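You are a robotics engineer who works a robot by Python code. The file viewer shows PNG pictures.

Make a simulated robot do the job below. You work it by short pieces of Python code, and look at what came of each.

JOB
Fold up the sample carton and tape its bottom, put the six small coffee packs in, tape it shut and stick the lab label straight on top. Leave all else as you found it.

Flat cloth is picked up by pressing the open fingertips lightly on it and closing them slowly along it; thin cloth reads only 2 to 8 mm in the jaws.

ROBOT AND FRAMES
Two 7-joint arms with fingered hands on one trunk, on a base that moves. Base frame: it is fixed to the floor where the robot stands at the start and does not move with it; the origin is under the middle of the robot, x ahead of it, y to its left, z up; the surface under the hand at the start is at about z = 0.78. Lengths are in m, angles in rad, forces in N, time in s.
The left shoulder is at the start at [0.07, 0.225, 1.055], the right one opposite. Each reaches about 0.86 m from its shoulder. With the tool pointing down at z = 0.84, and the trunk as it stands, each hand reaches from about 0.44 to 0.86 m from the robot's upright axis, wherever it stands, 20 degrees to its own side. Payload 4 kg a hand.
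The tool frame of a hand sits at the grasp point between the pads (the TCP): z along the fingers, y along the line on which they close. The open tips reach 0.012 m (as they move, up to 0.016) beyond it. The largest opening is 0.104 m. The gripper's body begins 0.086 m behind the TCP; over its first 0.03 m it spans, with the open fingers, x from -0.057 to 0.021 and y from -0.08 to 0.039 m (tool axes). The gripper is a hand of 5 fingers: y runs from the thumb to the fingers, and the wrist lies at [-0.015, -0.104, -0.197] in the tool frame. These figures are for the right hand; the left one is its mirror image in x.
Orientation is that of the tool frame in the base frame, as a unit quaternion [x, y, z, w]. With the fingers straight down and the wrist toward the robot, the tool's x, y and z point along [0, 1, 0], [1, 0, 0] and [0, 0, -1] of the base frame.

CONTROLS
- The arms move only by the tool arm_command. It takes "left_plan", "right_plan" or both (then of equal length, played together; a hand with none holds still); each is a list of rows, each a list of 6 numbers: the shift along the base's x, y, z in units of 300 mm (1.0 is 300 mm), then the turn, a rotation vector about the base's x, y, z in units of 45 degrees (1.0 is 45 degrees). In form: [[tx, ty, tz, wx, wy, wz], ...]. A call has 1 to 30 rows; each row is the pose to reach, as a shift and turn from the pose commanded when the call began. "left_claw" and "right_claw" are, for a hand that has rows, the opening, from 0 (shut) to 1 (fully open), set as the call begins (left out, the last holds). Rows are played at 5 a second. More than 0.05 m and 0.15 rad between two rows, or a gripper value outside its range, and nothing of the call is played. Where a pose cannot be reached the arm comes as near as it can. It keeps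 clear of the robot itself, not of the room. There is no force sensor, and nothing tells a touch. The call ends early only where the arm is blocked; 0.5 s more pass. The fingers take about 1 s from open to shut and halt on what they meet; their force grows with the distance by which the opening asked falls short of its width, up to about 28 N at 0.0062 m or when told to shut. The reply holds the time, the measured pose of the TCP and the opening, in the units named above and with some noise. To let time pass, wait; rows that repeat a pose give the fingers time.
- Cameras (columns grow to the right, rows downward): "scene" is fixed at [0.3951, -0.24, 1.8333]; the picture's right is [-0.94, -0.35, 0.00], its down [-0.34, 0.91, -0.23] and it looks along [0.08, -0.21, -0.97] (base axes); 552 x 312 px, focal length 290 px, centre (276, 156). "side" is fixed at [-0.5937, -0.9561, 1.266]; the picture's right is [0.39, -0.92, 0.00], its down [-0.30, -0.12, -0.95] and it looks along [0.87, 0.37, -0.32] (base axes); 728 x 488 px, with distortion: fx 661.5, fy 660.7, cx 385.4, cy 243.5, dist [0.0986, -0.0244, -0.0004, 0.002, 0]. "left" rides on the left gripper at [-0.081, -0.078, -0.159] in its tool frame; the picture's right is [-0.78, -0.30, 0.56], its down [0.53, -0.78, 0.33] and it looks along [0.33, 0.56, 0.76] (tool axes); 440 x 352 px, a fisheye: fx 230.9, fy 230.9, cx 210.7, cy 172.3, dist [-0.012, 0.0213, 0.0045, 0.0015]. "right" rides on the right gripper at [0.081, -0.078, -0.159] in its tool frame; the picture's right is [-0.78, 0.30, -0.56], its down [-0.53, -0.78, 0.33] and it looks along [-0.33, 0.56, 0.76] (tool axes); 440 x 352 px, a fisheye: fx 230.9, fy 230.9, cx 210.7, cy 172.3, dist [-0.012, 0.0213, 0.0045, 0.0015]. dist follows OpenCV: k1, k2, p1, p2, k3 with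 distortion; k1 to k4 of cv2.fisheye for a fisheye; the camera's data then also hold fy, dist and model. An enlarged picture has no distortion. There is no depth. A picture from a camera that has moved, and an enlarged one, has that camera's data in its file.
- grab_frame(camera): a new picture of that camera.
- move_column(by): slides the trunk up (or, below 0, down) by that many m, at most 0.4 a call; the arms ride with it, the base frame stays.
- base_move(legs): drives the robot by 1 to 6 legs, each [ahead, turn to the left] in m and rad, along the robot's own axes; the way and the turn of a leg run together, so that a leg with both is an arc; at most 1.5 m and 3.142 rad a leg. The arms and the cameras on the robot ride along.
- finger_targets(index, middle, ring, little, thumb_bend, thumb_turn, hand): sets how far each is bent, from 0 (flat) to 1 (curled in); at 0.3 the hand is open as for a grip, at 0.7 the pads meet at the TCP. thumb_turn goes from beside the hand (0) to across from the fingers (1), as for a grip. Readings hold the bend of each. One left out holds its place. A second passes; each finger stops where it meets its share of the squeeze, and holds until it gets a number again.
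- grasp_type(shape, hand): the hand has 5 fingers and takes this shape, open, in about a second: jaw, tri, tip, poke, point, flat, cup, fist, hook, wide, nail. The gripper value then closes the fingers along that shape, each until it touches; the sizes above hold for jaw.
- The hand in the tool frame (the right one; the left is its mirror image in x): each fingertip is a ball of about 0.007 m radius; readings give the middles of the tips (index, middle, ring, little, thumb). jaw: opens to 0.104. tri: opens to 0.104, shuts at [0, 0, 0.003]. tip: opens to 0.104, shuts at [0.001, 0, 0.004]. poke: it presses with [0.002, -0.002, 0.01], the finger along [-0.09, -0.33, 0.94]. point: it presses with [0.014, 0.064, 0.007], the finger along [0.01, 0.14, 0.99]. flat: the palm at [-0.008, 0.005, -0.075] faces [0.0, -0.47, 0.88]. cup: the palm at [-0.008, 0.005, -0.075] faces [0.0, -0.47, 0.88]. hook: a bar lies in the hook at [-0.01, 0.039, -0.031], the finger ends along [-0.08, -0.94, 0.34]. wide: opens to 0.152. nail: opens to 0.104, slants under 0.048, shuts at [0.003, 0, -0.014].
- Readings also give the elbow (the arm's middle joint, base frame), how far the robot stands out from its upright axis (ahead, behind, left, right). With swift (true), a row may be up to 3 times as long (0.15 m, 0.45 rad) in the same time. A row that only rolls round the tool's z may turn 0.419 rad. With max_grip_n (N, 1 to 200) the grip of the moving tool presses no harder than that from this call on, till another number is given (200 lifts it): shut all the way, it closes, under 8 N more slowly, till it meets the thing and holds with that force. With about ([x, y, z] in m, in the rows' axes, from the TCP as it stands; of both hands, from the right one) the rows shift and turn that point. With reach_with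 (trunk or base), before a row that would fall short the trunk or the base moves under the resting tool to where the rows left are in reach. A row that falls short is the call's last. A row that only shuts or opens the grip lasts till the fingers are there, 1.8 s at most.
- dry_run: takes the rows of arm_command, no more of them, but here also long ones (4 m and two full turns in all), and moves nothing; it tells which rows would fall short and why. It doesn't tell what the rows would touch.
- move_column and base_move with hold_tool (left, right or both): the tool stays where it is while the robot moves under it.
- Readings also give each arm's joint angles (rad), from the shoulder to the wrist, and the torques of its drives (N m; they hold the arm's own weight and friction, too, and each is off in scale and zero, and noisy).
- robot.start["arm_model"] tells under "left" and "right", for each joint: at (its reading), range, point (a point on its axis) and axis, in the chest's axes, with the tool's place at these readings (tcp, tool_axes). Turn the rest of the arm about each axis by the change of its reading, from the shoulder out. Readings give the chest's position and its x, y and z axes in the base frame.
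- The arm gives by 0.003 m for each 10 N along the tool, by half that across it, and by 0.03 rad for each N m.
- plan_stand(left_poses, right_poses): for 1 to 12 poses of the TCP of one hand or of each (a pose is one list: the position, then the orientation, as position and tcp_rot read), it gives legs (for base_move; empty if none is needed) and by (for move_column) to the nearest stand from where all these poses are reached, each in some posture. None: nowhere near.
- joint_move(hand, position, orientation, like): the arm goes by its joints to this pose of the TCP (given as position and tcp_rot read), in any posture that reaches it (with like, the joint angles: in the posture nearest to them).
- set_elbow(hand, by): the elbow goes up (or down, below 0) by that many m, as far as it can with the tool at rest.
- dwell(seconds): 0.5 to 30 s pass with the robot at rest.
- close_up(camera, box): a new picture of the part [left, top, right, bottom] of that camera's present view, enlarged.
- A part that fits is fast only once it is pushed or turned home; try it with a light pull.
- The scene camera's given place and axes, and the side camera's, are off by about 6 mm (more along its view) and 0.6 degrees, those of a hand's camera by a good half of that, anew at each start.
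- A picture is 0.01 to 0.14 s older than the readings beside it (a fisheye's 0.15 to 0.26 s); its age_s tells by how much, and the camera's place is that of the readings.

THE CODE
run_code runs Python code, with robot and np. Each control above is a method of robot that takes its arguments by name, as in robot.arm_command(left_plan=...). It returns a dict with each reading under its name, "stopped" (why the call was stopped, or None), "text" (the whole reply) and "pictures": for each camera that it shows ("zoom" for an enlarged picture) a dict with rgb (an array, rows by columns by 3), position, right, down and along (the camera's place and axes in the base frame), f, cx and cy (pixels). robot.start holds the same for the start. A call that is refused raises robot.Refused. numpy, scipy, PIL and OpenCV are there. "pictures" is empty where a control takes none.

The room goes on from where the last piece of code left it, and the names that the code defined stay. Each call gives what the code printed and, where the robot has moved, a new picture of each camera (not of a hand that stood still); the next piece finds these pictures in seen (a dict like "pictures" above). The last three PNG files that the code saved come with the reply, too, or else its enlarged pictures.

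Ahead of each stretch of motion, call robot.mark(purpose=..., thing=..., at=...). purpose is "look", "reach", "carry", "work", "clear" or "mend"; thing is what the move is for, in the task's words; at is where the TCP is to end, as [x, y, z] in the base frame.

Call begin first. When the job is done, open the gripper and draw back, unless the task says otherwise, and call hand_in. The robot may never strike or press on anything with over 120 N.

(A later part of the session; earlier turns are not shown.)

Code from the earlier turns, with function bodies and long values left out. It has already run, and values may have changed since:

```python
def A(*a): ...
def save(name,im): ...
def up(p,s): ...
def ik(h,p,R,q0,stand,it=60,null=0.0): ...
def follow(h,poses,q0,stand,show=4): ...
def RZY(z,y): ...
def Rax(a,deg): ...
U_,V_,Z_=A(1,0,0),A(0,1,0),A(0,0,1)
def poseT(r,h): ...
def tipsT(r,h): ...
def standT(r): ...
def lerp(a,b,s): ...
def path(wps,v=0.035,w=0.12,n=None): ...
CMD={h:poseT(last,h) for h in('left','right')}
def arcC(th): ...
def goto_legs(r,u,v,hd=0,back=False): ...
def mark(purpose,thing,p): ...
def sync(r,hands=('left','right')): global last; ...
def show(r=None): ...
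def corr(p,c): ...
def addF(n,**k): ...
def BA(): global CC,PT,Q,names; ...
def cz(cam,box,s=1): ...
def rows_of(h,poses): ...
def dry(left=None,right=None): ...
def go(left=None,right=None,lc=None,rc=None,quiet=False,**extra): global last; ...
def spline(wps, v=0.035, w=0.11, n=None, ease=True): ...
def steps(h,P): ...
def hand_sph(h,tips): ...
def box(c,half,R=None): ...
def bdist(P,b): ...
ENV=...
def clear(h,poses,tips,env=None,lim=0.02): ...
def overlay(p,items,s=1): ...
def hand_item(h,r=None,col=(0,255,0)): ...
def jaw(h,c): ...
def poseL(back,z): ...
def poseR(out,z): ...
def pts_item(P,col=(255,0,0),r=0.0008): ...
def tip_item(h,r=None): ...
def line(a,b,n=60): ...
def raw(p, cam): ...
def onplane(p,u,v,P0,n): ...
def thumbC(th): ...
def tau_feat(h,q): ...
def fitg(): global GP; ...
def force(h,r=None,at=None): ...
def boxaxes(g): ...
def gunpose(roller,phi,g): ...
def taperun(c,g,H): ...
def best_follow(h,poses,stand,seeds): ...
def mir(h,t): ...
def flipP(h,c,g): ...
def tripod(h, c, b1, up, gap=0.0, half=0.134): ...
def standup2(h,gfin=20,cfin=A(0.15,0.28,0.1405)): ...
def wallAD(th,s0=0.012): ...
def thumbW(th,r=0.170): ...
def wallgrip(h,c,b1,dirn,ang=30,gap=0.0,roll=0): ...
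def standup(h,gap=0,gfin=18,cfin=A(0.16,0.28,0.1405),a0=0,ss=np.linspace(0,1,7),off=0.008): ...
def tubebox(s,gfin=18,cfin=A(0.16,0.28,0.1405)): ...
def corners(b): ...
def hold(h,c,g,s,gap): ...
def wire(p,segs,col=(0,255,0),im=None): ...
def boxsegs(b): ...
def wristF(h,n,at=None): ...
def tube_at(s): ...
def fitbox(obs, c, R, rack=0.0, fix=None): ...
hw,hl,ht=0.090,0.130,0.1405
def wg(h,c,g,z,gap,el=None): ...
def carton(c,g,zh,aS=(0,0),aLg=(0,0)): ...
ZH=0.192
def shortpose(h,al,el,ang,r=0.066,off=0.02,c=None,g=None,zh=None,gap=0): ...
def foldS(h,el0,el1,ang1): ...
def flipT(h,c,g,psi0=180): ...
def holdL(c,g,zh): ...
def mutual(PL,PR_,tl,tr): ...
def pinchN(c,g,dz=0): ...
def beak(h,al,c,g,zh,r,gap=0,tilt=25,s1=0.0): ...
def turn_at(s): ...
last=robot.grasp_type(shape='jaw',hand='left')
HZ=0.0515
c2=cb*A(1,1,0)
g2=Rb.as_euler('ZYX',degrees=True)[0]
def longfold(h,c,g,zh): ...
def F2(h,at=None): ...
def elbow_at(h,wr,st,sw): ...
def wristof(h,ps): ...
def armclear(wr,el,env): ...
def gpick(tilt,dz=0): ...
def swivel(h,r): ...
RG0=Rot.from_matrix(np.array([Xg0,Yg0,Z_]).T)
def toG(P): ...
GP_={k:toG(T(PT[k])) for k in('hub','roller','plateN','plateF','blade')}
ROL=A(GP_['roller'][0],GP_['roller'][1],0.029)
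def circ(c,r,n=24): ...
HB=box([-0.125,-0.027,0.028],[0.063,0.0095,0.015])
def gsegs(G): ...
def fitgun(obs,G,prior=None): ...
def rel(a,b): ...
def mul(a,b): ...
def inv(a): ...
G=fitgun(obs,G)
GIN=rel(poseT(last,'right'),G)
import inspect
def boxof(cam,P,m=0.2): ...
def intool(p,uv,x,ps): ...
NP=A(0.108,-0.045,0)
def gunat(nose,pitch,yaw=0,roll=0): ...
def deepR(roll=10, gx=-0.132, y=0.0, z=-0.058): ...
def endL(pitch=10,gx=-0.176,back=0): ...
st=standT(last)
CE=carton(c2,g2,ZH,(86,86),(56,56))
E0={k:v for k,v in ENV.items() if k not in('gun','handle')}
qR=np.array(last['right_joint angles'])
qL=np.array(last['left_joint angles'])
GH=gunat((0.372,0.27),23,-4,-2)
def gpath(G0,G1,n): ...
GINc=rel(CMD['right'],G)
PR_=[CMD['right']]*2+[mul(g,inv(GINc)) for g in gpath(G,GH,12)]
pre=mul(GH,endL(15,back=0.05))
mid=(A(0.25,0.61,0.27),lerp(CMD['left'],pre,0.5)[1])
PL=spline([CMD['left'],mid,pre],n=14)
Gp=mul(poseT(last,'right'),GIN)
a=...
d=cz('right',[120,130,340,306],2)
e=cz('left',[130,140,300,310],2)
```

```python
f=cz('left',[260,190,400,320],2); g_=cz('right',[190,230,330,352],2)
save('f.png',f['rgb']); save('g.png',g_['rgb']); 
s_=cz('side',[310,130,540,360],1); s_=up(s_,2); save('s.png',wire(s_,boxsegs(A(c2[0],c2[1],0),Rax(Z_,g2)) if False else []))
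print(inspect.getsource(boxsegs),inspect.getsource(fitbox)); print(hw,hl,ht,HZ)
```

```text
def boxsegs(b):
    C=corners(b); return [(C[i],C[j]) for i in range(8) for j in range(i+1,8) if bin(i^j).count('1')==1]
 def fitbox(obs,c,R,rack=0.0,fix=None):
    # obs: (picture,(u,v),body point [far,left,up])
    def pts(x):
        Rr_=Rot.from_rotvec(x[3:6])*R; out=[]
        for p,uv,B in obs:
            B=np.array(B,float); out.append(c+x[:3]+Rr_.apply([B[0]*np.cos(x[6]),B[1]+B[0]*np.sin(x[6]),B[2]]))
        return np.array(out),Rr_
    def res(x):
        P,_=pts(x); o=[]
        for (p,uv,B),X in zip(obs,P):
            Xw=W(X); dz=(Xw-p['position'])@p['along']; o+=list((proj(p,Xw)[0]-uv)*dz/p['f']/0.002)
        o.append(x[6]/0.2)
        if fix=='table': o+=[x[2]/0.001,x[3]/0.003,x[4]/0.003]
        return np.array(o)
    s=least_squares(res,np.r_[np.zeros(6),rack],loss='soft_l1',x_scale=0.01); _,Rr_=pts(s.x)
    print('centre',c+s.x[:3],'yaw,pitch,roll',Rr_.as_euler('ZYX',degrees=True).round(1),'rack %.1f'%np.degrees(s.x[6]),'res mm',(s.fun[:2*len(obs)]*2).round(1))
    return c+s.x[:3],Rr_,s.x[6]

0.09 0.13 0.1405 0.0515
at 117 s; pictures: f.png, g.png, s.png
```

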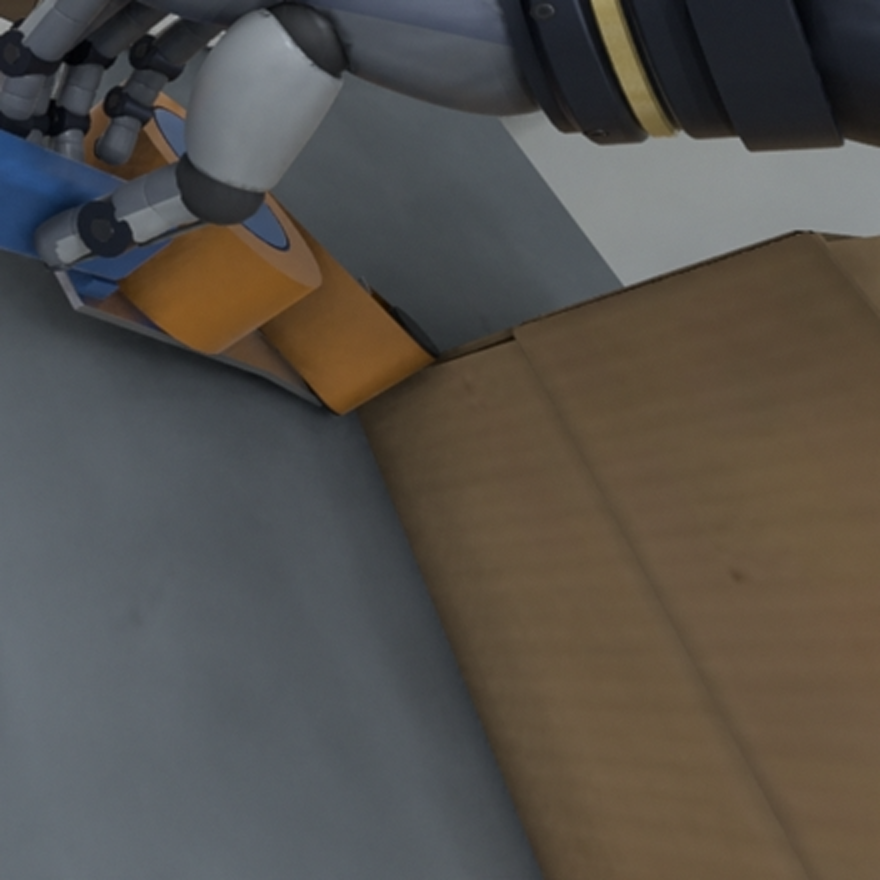

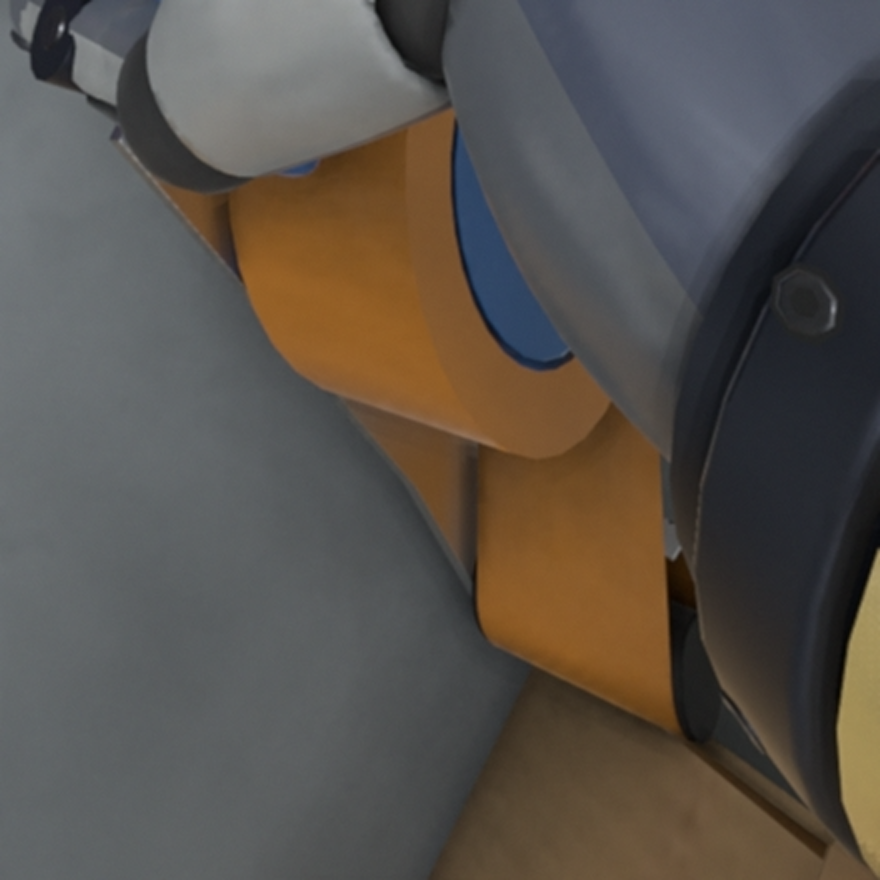

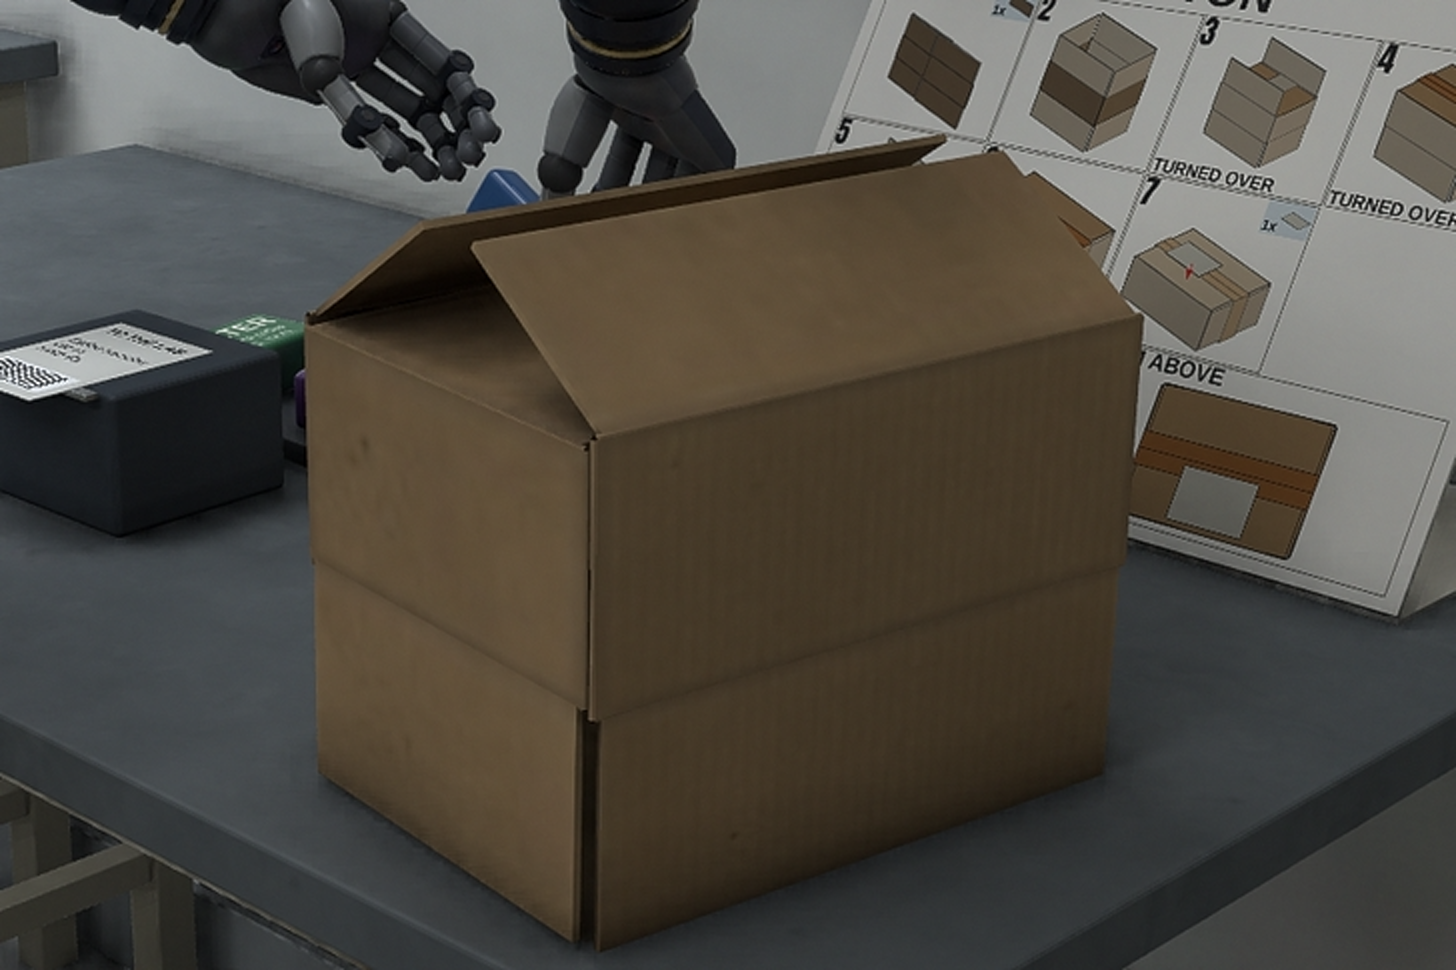

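```python
obs=[(e,(724,531),GP_['plateN']),(f,(77,306),GP_['plateN']),(g_,(115,136),GP_['plateN']),(a,(637,358),GP_['plateN']),(g_,(697,672),GP_['roller']),(g_,(674,556),GP_['blade']),(f,(415,332),GP_['roller']),(e,(503,352),A(-0.187,-0.027,0.028)),(d,(150,205),A(-0.187,-0.027,0.028)),(a,(476,398),A(-0.187,-0.027,0.028))]
G=fitgun(obs,Gp)
print('G',G[0],(RG0.inv()*G[1]).as_euler('ZYX',degrees=True).round(1),'nose',G[0]+G[1].apply(NP),'roller',G[0]+G[1].apply(ROL))
save('a.png',wire(a,gsegs(G))); save('d.png',wire(d,gsegs(G))); save('e.png',wire(e,gsegs(G)))
cc,Rc_,rk=fitbox([(s_,(596,437),(-hw,hl,HZ)),(s_,(307,316),(hw,hl,HZ)),(s_,(1140,315),(-hw,-hl,HZ)),(s_,(596,718),(-hw,hl,-HZ)),(s_,(1122,567),(-hw,-hl,-HZ)),(s_,(313,562),(hw,hl,-HZ)),(f,(515,331),(hw,-hl,-HZ)),(f,(812,233),(hw,-hl,HZ))],A(c2[0],c2[1],ZH-HZ),Rax(Z_,g2),fix='table'); print(c2,g2)
```

```text
shift mm [-1.4  0.5  2.4] rot deg [ 2.2 11.1 -6.7] res mm [ 0.7  0.3  0.7  0.2  0.2 -1.4  0.6  0.1 -1.2 -0.3  2.1 -8.5  1.   2.4 -0.8 -0.   1.4 -1.   0.6  1.5]
G [0.381  0.3728 0.0353] [-15.7  24.7 -14.1] nose [0.3257 0.2759 0.0001] roller [0.3173 0.266  0.0301]
centre [0.1726 0.1826 0.1407] yaw,pitch,roll [80.5 -0.   0. ] rack 1.3 res mm [-0.4 -0.3  0.3 -0.3  0.9 -0.6 -1.2  0.5  0.6 -1.2  0.6  2.1 -1.2  0.4  0.2  0.4]
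[0.1741 0.1809 0.    ] 80.70859272431011
at 117 s; pictures: a.png, d.png, e.png
```

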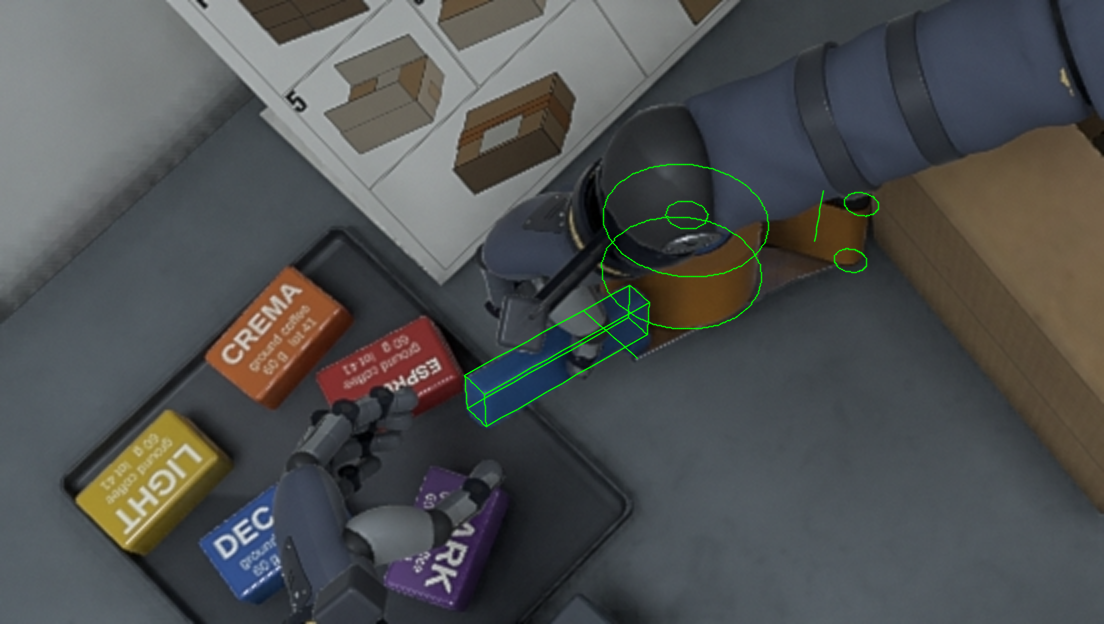

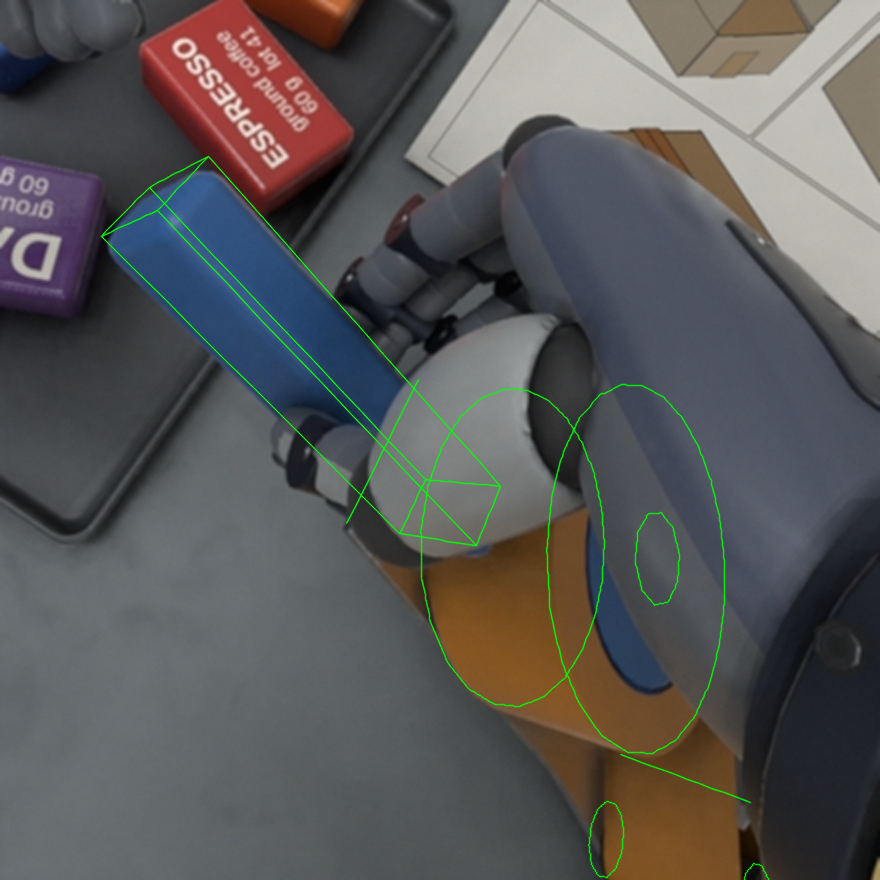

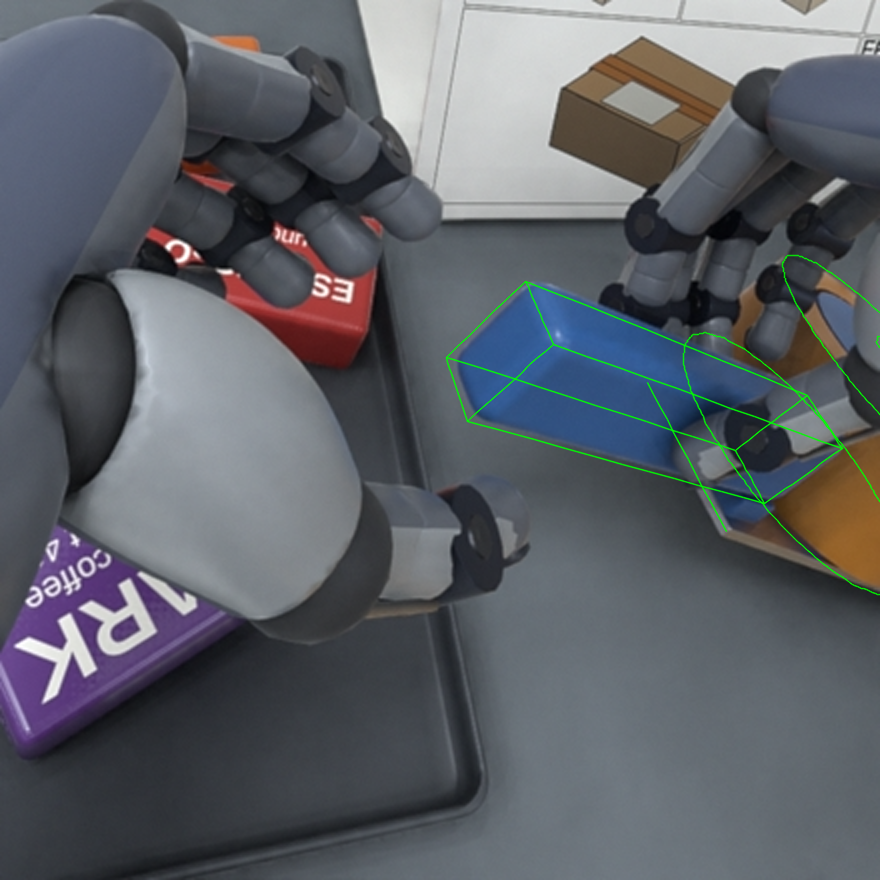

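```python
tg=mul(G,endL(15,gx=-0.176))
PL=spline([CMD['left'],mul(G,endL(15,gx=-0.176,back=0.025)),tg],n=6)+[tg]
print(steps('left',PL)); mutual(PL,[poseT(last,'right')],jaw('left',0.5),last['right_fingertips']); mutual([tg],[mul(G,deepR(y=0.003))],jaw('left',0.18),jaw('right',1))
Hbox={'handle':box(G[0]+G[1].apply(HB[0]),HB[1],G[1])}
clear('left',PL,jaw('left',0.5),{**E0,**Hbox}); follow('left',PL,np.array(last['left_joint angles']),st,show=3)
dp_=mul(G,deepR(y=0.003)); wr=wristof('right',dp_); print(wr,[ (armclear(wr,elbow_at('right',wr,st,sw)[0],CE)) for sw in(50,70)],elbow_at('right',wr,st,60)[1]); clear('right',[dp_],jaw('right',1),{**E0,**CE,**Hbox})
dry(PL,None); dry(None,path([CMD['right'],dp_]))
```

```text
(np.float64(0.0144), 0.061)
hand to hand (0.018, 6)
hand to hand (0.008, 0)
left clearance {('handle', 'f0'): (0.016, 6), ('handle', 'f1'): (0.0165, 5), ('handle', 'f2'): (0.019, 6), ('handle', 'thumb'): (0.0169, 4)}
left 0 err 0.0000 [ 0.64  1.02 -1.36  1.58  2.45  0.05 -0.2 ] mrg 0.41 elbow [0.07 0.89 0.46] wrist [0.26 0.71 0.29]
left 3 err 0.0000 [ 0.92  0.94 -1.66  1.46  2.2  -0.1   0.22] mrg 0.66 elbow [0.12 0.86 0.48] wrist [0.31 0.7  0.29]
left 6 err 0.0000 [ 0.88  0.88 -1.63  1.42  1.96 -0.1   0.44] mrg 0.90 elbow [0.13 0.85 0.47] wrist [0.31 0.68 0.28]
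[0.2693 0.417  0.2479] [(0.053, 'flapF'), (0.072, 'flapF')] 0.5935326655992595
right clearance {('handle', 'f0'): (0.0026, 0), ('handle', 'palm'): (-0.0128, 0), ('handle', 'f1'): (0.0046, 0), ('handle', 'f2'): (0.0013, 0), ('handle', 'f3'): (-0.0075, 0)}
every row is in reach
left fingertips at the last pose, as now bent (base frame): [[0.728, -0.401, 0.919], [0.73, -0.389, 0.906], [0.734, -0.377, 0.896], [0.741, -0.359, 0.893], [0.67, -0.371, 0.929]]
every row is in reach
right fingertips at the last pose, as now bent (base frame): [[0.704, -0.388, 0.849], [0.694, -0.404, 0.843], [0.685, -0.417, 0.839], [0.674, -0.432, 0.844], [0.673, -0.379, 0.851]]
at 117 s; pictures: scene, side
```

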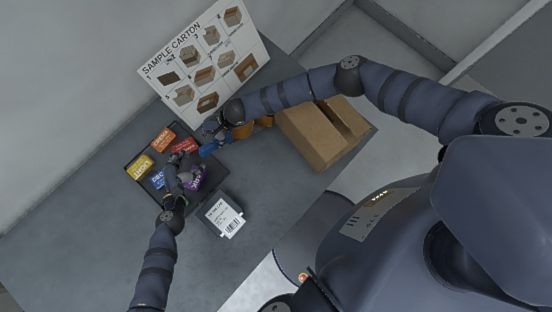

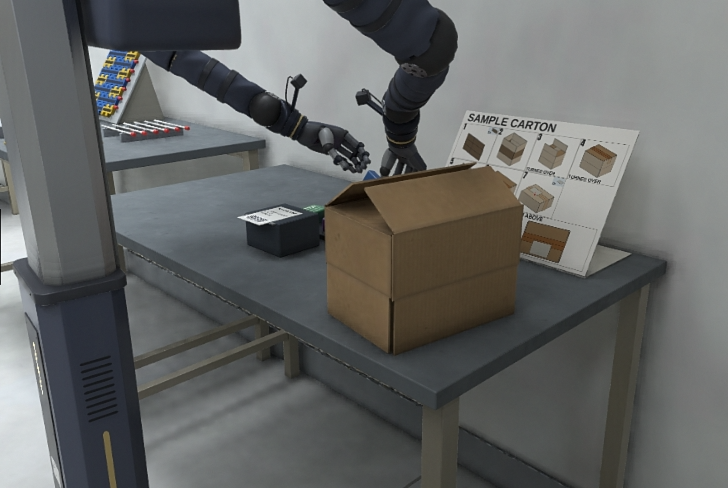

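```python
mark('reach','tape gun: steady the end of its handle',tg[0])
off=A(0.0015,0,-0.002); PL=[(p+off,R) for p,R in PL]
go(PL,None,quiet=True); go([PL[-1]],None,lc=0.0,max_grip_n=200)
print('left tips in gun',G[1].inv().apply(tipsT(last,'left')-G[0]).round(4))
d=cz('right',[120,130,340,306],2); e=cz('left',[130,140,300,310],2)
save('d.png',wire(d,gsegs(G))); save('e.png',wire(e,gsegs(G)))
```

```text
t 120.1 stopped None stand [-0.178  0.42  -0.135  0.615]
left p [0.3791 0.519  0.1429] dp [-1.5  0.   3.5] dR [-0.3 -0.1 -0. ] w 0.0178 jaw [0.64, 0.65, 0.68, 0.61, 0.6, 1.0] 
   q [0.937, 0.869, -1.723, 1.417, 2.424, -0.058, 0.024] tau [12.64, 6.04, 5.96, 2.37, 0.01, 0.22, -0.12] elbow [0.13 0.85 0.48]
right p [0.3728 0.4695 0.1204] dp [-4.1  0.7  1. ] dR [-0.4  0.3  0.1] w 0.0143 jaw [0.63, 0.65, 0.67, 0.7, 0.62, 1.0] 
   q [1.033, 0.017, -1.682, 0.984, 0.99, -0.695, 0.998] tau [13.37, -3.73, 8.04, 2.28, -0.41, 0.73, -0.19] elbow [0.14 0.16 0.44]
left tips in gun [[-0.1717 -0.0128  0.0372]
 [-0.1746 -0.0144  0.0192]
 [-0.1824 -0.0178  0.0051]
 [-0.1994 -0.0061 -0.0073]
 [-0.1738 -0.0484  0.0298]]
at 120 s; pictures: scene, left, side, d.png, e.png
```

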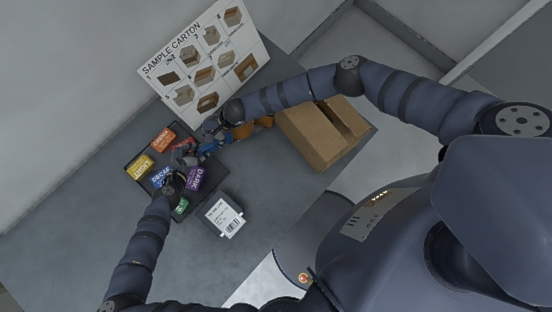

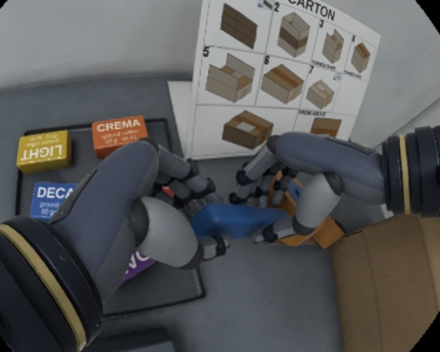

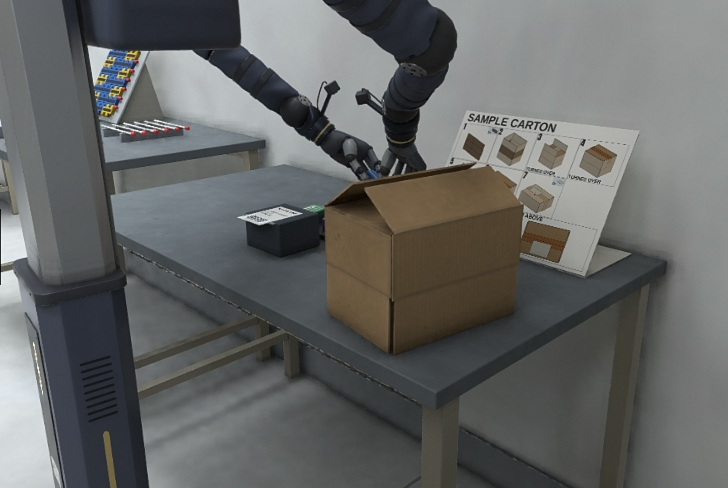

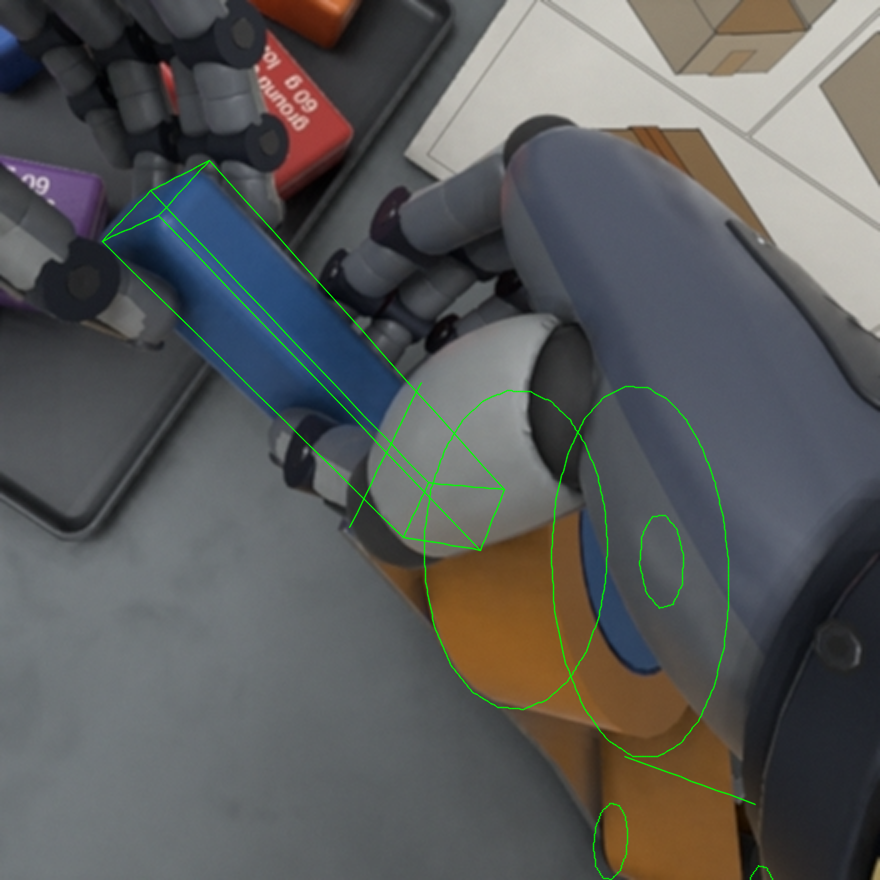

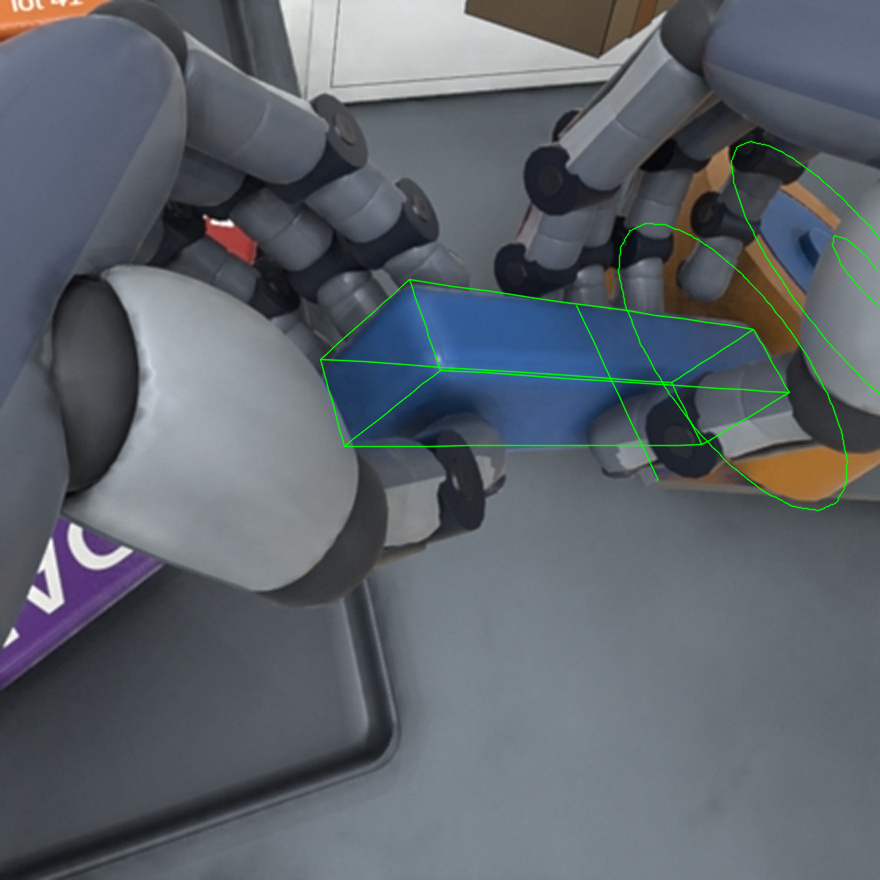

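```python
G=(G[0]+G[1].apply([0,-0.003,0]),G[1])
dp_=mul(G,deepR(y=0.000,z=-0.054,gx=-0.130)); dp_=(dp_[0]+A(0.003,-0.0005,-0.002),dp_[1])
PR_=[CMD['right']]*2+spline([CMD['right'],dp_],n=6)+[dp_]
mutual([poseT(last,'left')],PR_,last['left_fingertips'],jaw('right',1)); print(steps('right',PR_))
mark('reach','tape gun: take its handle into the palm',dp_[0])
go(None,PR_,rc=1.0)
print('handle in tool',rel(poseT(last,'right'),(G[0]+G[1].apply(HB[0]),G[1]))[0])
d=cz('right',[120,110,340,286],2); e=cz('left',[170,140,340,310],2)
save('d.png',wire(d,gsegs(G))); save('e.png',wire(e,gsegs(G))); print(F2('right'),F2('left'))
```

```text
hand to hand (0.011, 7)
(np.float64(0.0118), 0.068)
t 127.2 stopped None stand [-0.179  0.42  -0.135  0.612]
left p [0.379  0.5187 0.1426] dp [-1.6 -0.2  3.2] dR [-0.3  0.   0.1] w 0.0117 jaw [0.64, 0.66, 0.7, 0.7, 0.62, 1.0] 
   q [0.946, 0.871, -1.735, 1.421, 2.428, -0.058, 0.031] tau [13.63, 6.62, 7.04, 2.14, -0.03, 0.33, -0.12] elbow [0.13 0.85 0.48]
right p [0.3702 0.5018 0.0729] dp [-2.5  1.1  2.8] dR [-0.1  0.1 -0.2] w 0.0979 jaw [0.3, 0.3, 0.3, 0.31, 0.35, 0.97] 
   q [0.822, -0.047, -1.613, 0.922, 0.321, -0.611, 1.653] tau [10.41, -6.36, 5.89, 3.81, -0.39, 0.41, 0.02] elbow [0.1  0.19 0.39]
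handle in tool [-0.006  -0.0003 -0.0536]
(array([-0.7,  0.2,  0.2]), array([2.4, 2.3, 4. ])) (array([-1.4,  2.3,  3.2]), array([1.7, 2.8, 3.2]))
at 127 s; pictures: scene, right, left, side, d.png, e.png
```

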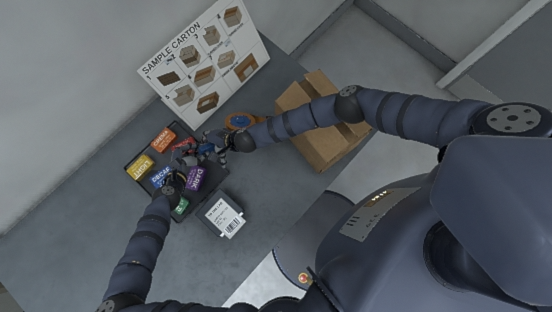

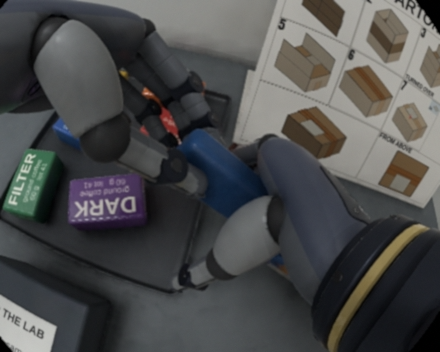

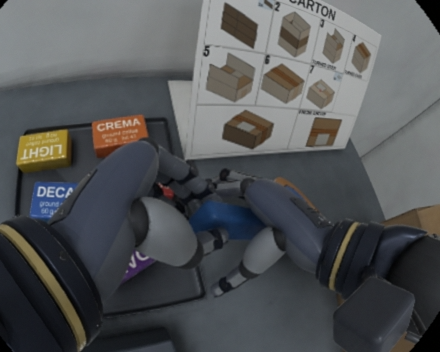

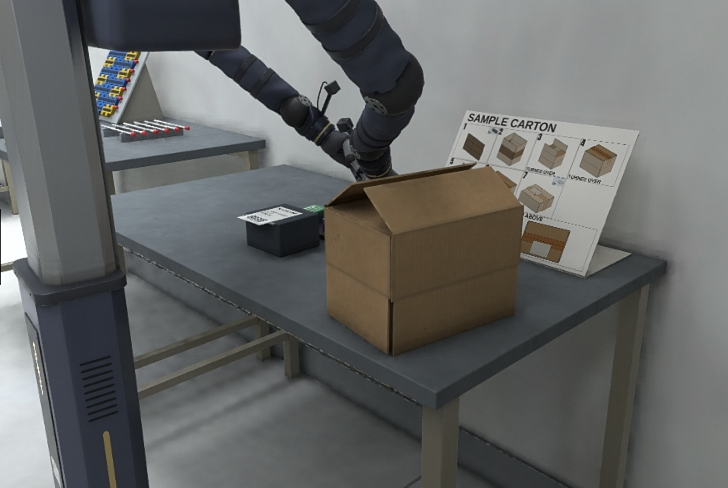

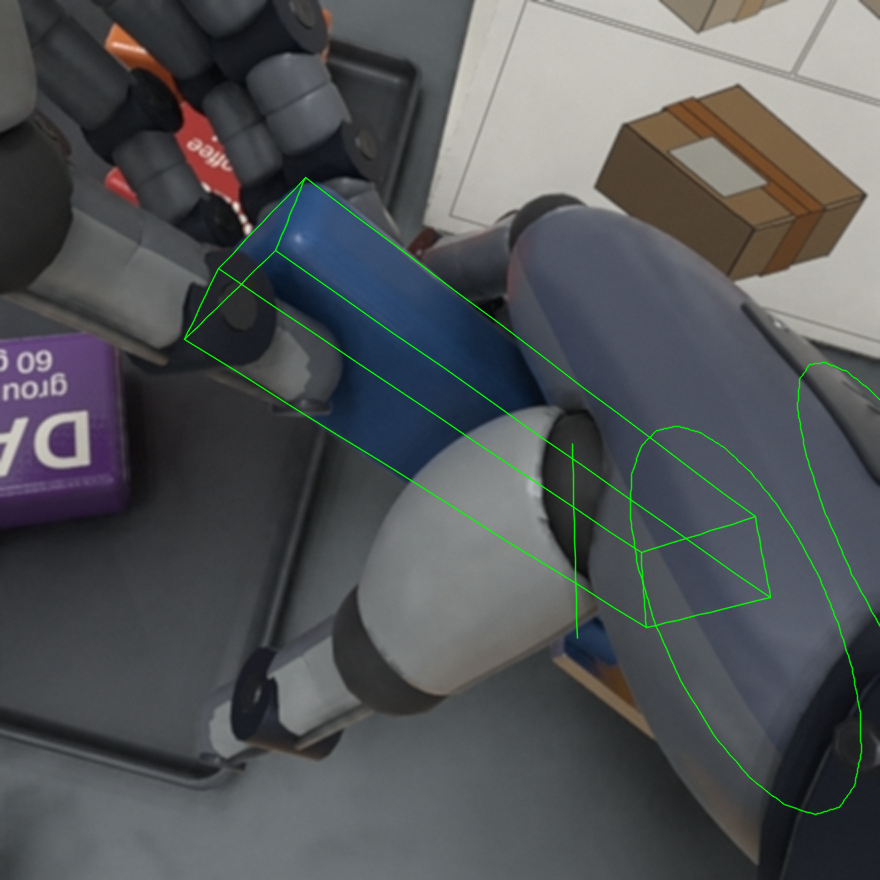

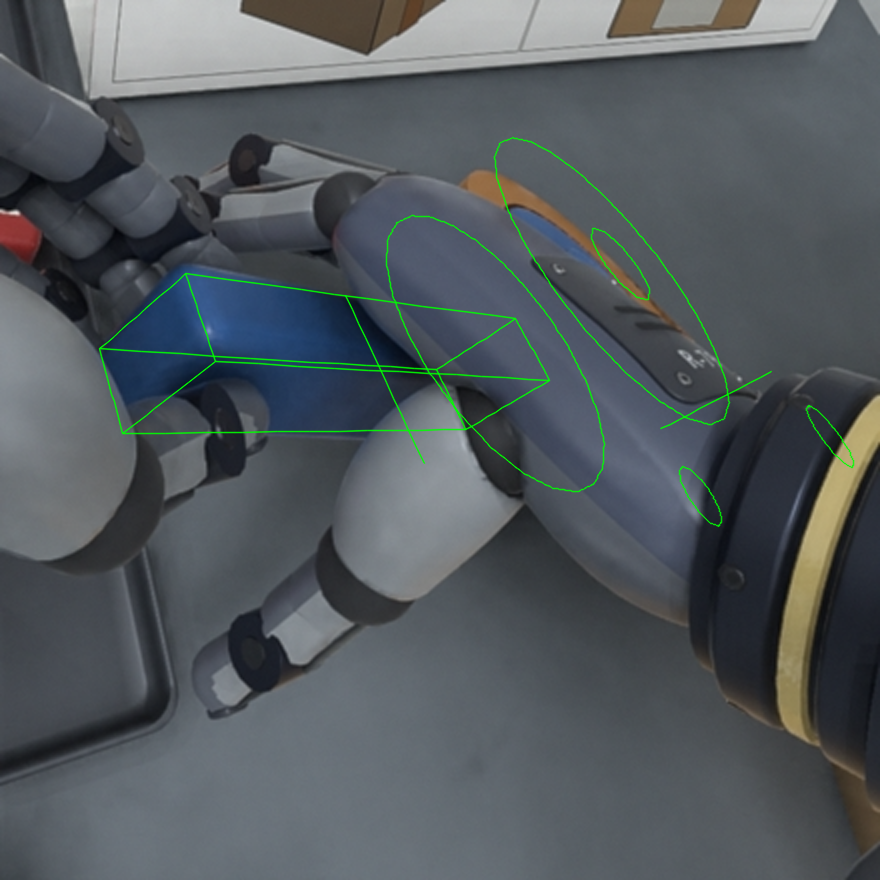

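```python
mark('reach','tape gun: wrap the fingers round its handle',CMD['right'][0])
r=robot.finger_targets(index=1,middle=1,ring=1,little=1,hand='right'); last=r; show(); print(r['text'][:400])
print('tips',r['right_fingertips']); print('tips in gun',G[1].inv().apply(tipsT(last,'right')-G[0]).round(4))
d=cz('right',[120,110,340,286],2); e=cz('left',[170,140,340,310],2)
save('d.png',wire(d,gsegs(G))); save('e.png',wire(e,gsegs(G)))
```

```text
t 128.6 stopped None stand [-0.179  0.42  -0.135  0.612]
left p [0.3779 0.5176 0.1425] dp [-2.7 -1.3  3.1] dR [-0.2 -0.   0. ] w 0.0117 jaw [0.64, 0.66, 0.7, 0.7, 0.62, 1.0] 
   q [0.946, 0.871, -1.733, 1.422, 2.428, -0.058, 0.031] tau [13.59, 7.41, 7.49, 2.12, -0.07, 0.66, -0.11] elbow [0.13 0.84 0.48]
right p [0.3702 0.5015 0.0724] dp [-2.5  0.8  2.3] dR [-0.1  0.2 -0.1] w 0.0551 fingers [0.69, 0.71, 0.71, 0.69, 0.35, 0.97] 
   q [0.824, -0.047, -1.614, 0.92, 0.326, -0.607, 1.648] tau [10.77, -7.3, 5.57, 3.89, -0.15, 0.44, 0.01] elbow [0.1  0.19 0.39]
time: 128.6
left_position: [0.7006, -0.3831, 0.9225]
left_tcp_rot: [0.726, 0.537, -0.405, 0.147]
left_grip_width: 0.0117
left_shape: jaw
left_bend: [0.64, 0.66, 0.7, 0.7, 0.62, 1.0]
left_fingertips: [[-0.0049, 0.0145, 0.0037], [0.0105, 0.0127, 0.0048], [0.0265, 0.0074, 0.0011], [0.0428, 0.0089, -0.0115], [0.0007, -0.0177, 0.0019]]
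left_joint angles: [0.946, 0.871, -1.733, 1.422, 2.428, -0.058, 0.0
tips [[0.0071, 0.0096, 0.0028], [-0.0097, 0.0101, -0.0049], [-0.0281, 0.0075, -0.003], [-0.0423, 0.0079, -0.0107], [0.0008, -0.0605, 0.0006]]
tips in gun [[-0.1375 -0.0072 -0.0261]
 [-0.1207 -0.0081 -0.0184]
 [-0.1023 -0.0104 -0.0207]
 [-0.0881 -0.0114 -0.013 ]
 [-0.1314 -0.0767 -0.0359]]
at 129 s; pictures: scene, right, side, d.png, e.png
```

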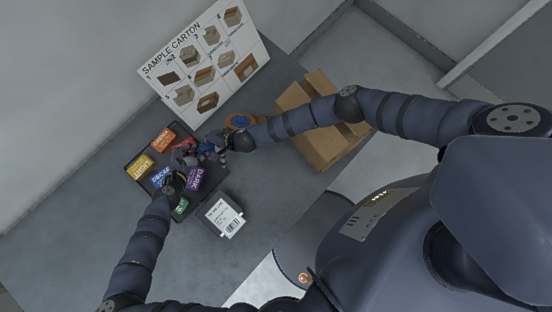

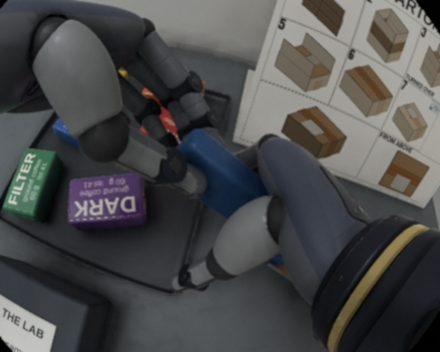

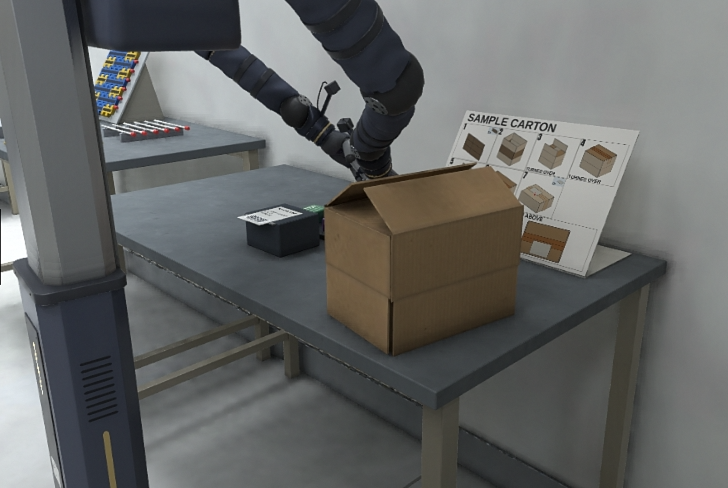

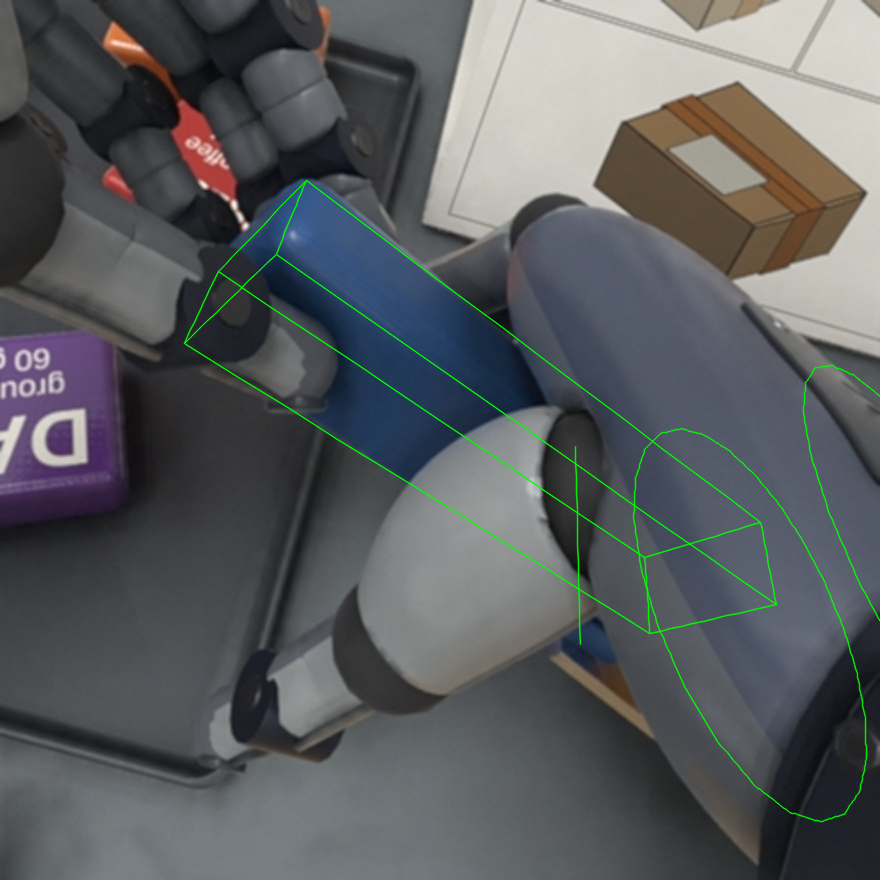

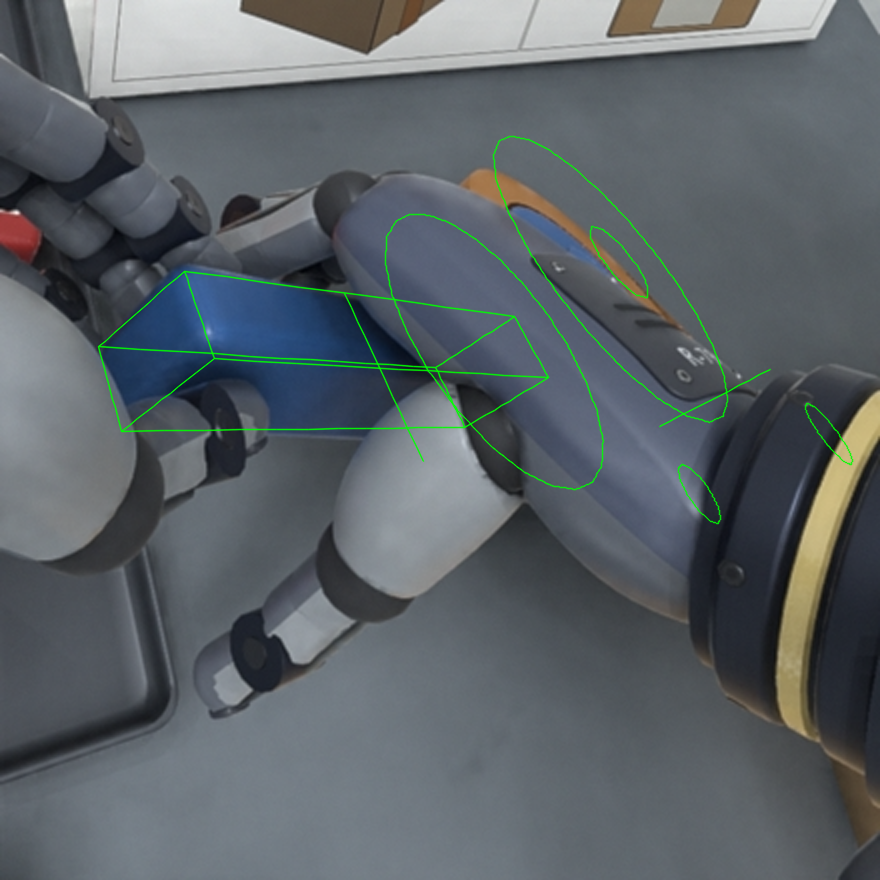

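```python
r=robot.dwell(seconds=0.8); last=r; show()
print('tips',r['right_fingertips']); print('tips in gun',G[1].inv().apply(tipsT(last,'right')-G[0]).round(4))
d=cz('right',[120,110,340,286],2); e=cz('left',[170,140,340,310],2)
save('d.png',wire(d,gsegs(G))); save('e.png',wire(e,gsegs(G)))
```

```text
t 129.4 stopped None stand [-0.179  0.42  -0.135  0.612]
left p [0.3772 0.5157 0.144 ] dp [-3.4 -3.2  4.6] dR [-0.3  0.3 -0.2] w 0.0116 jaw [0.64, 0.66, 0.7, 0.7, 0.62, 1.0] 
   q [0.948, 0.871, -1.735, 1.422, 2.428, -0.065, 0.031] tau [13.82, 7.95, 6.69, 0.03, -0.17, 1.17, -0.22] elbow [0.13 0.84 0.48]
right p [0.3703 0.5029 0.07  ] dp [-2.4  2.2 -0.1] dR [0.4 0.2 0.1] w 0.034 fingers [0.79, 0.87, 0.84, 0.79, 0.36, 0.98] 
   q [0.82, -0.049, -1.614, 0.913, 0.326, -0.593, 1.648] tau [11.24, -8.26, 6.84, 4.74, -0.42, 0.46, 0.12] elbow [0.1  0.19 0.39]
tips [[0.0042, -0.0135, -0.0122], [-0.0097, -0.0161, -0.0311], [-0.024, -0.0213, -0.0265], [-0.0354, -0.014, -0.0204], [0.0008, -0.0605, 0.0006]]
tips in gun [[-0.1348 -0.032  -0.0179]
 [-0.1208 -0.0378  0.0002]
 [-0.1066 -0.0421 -0.0053]
 [-0.0952 -0.0338 -0.0102]
 [-0.1315 -0.0761 -0.0386]]
at 129 s; pictures: scene, right, side, d.png, e.png
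```

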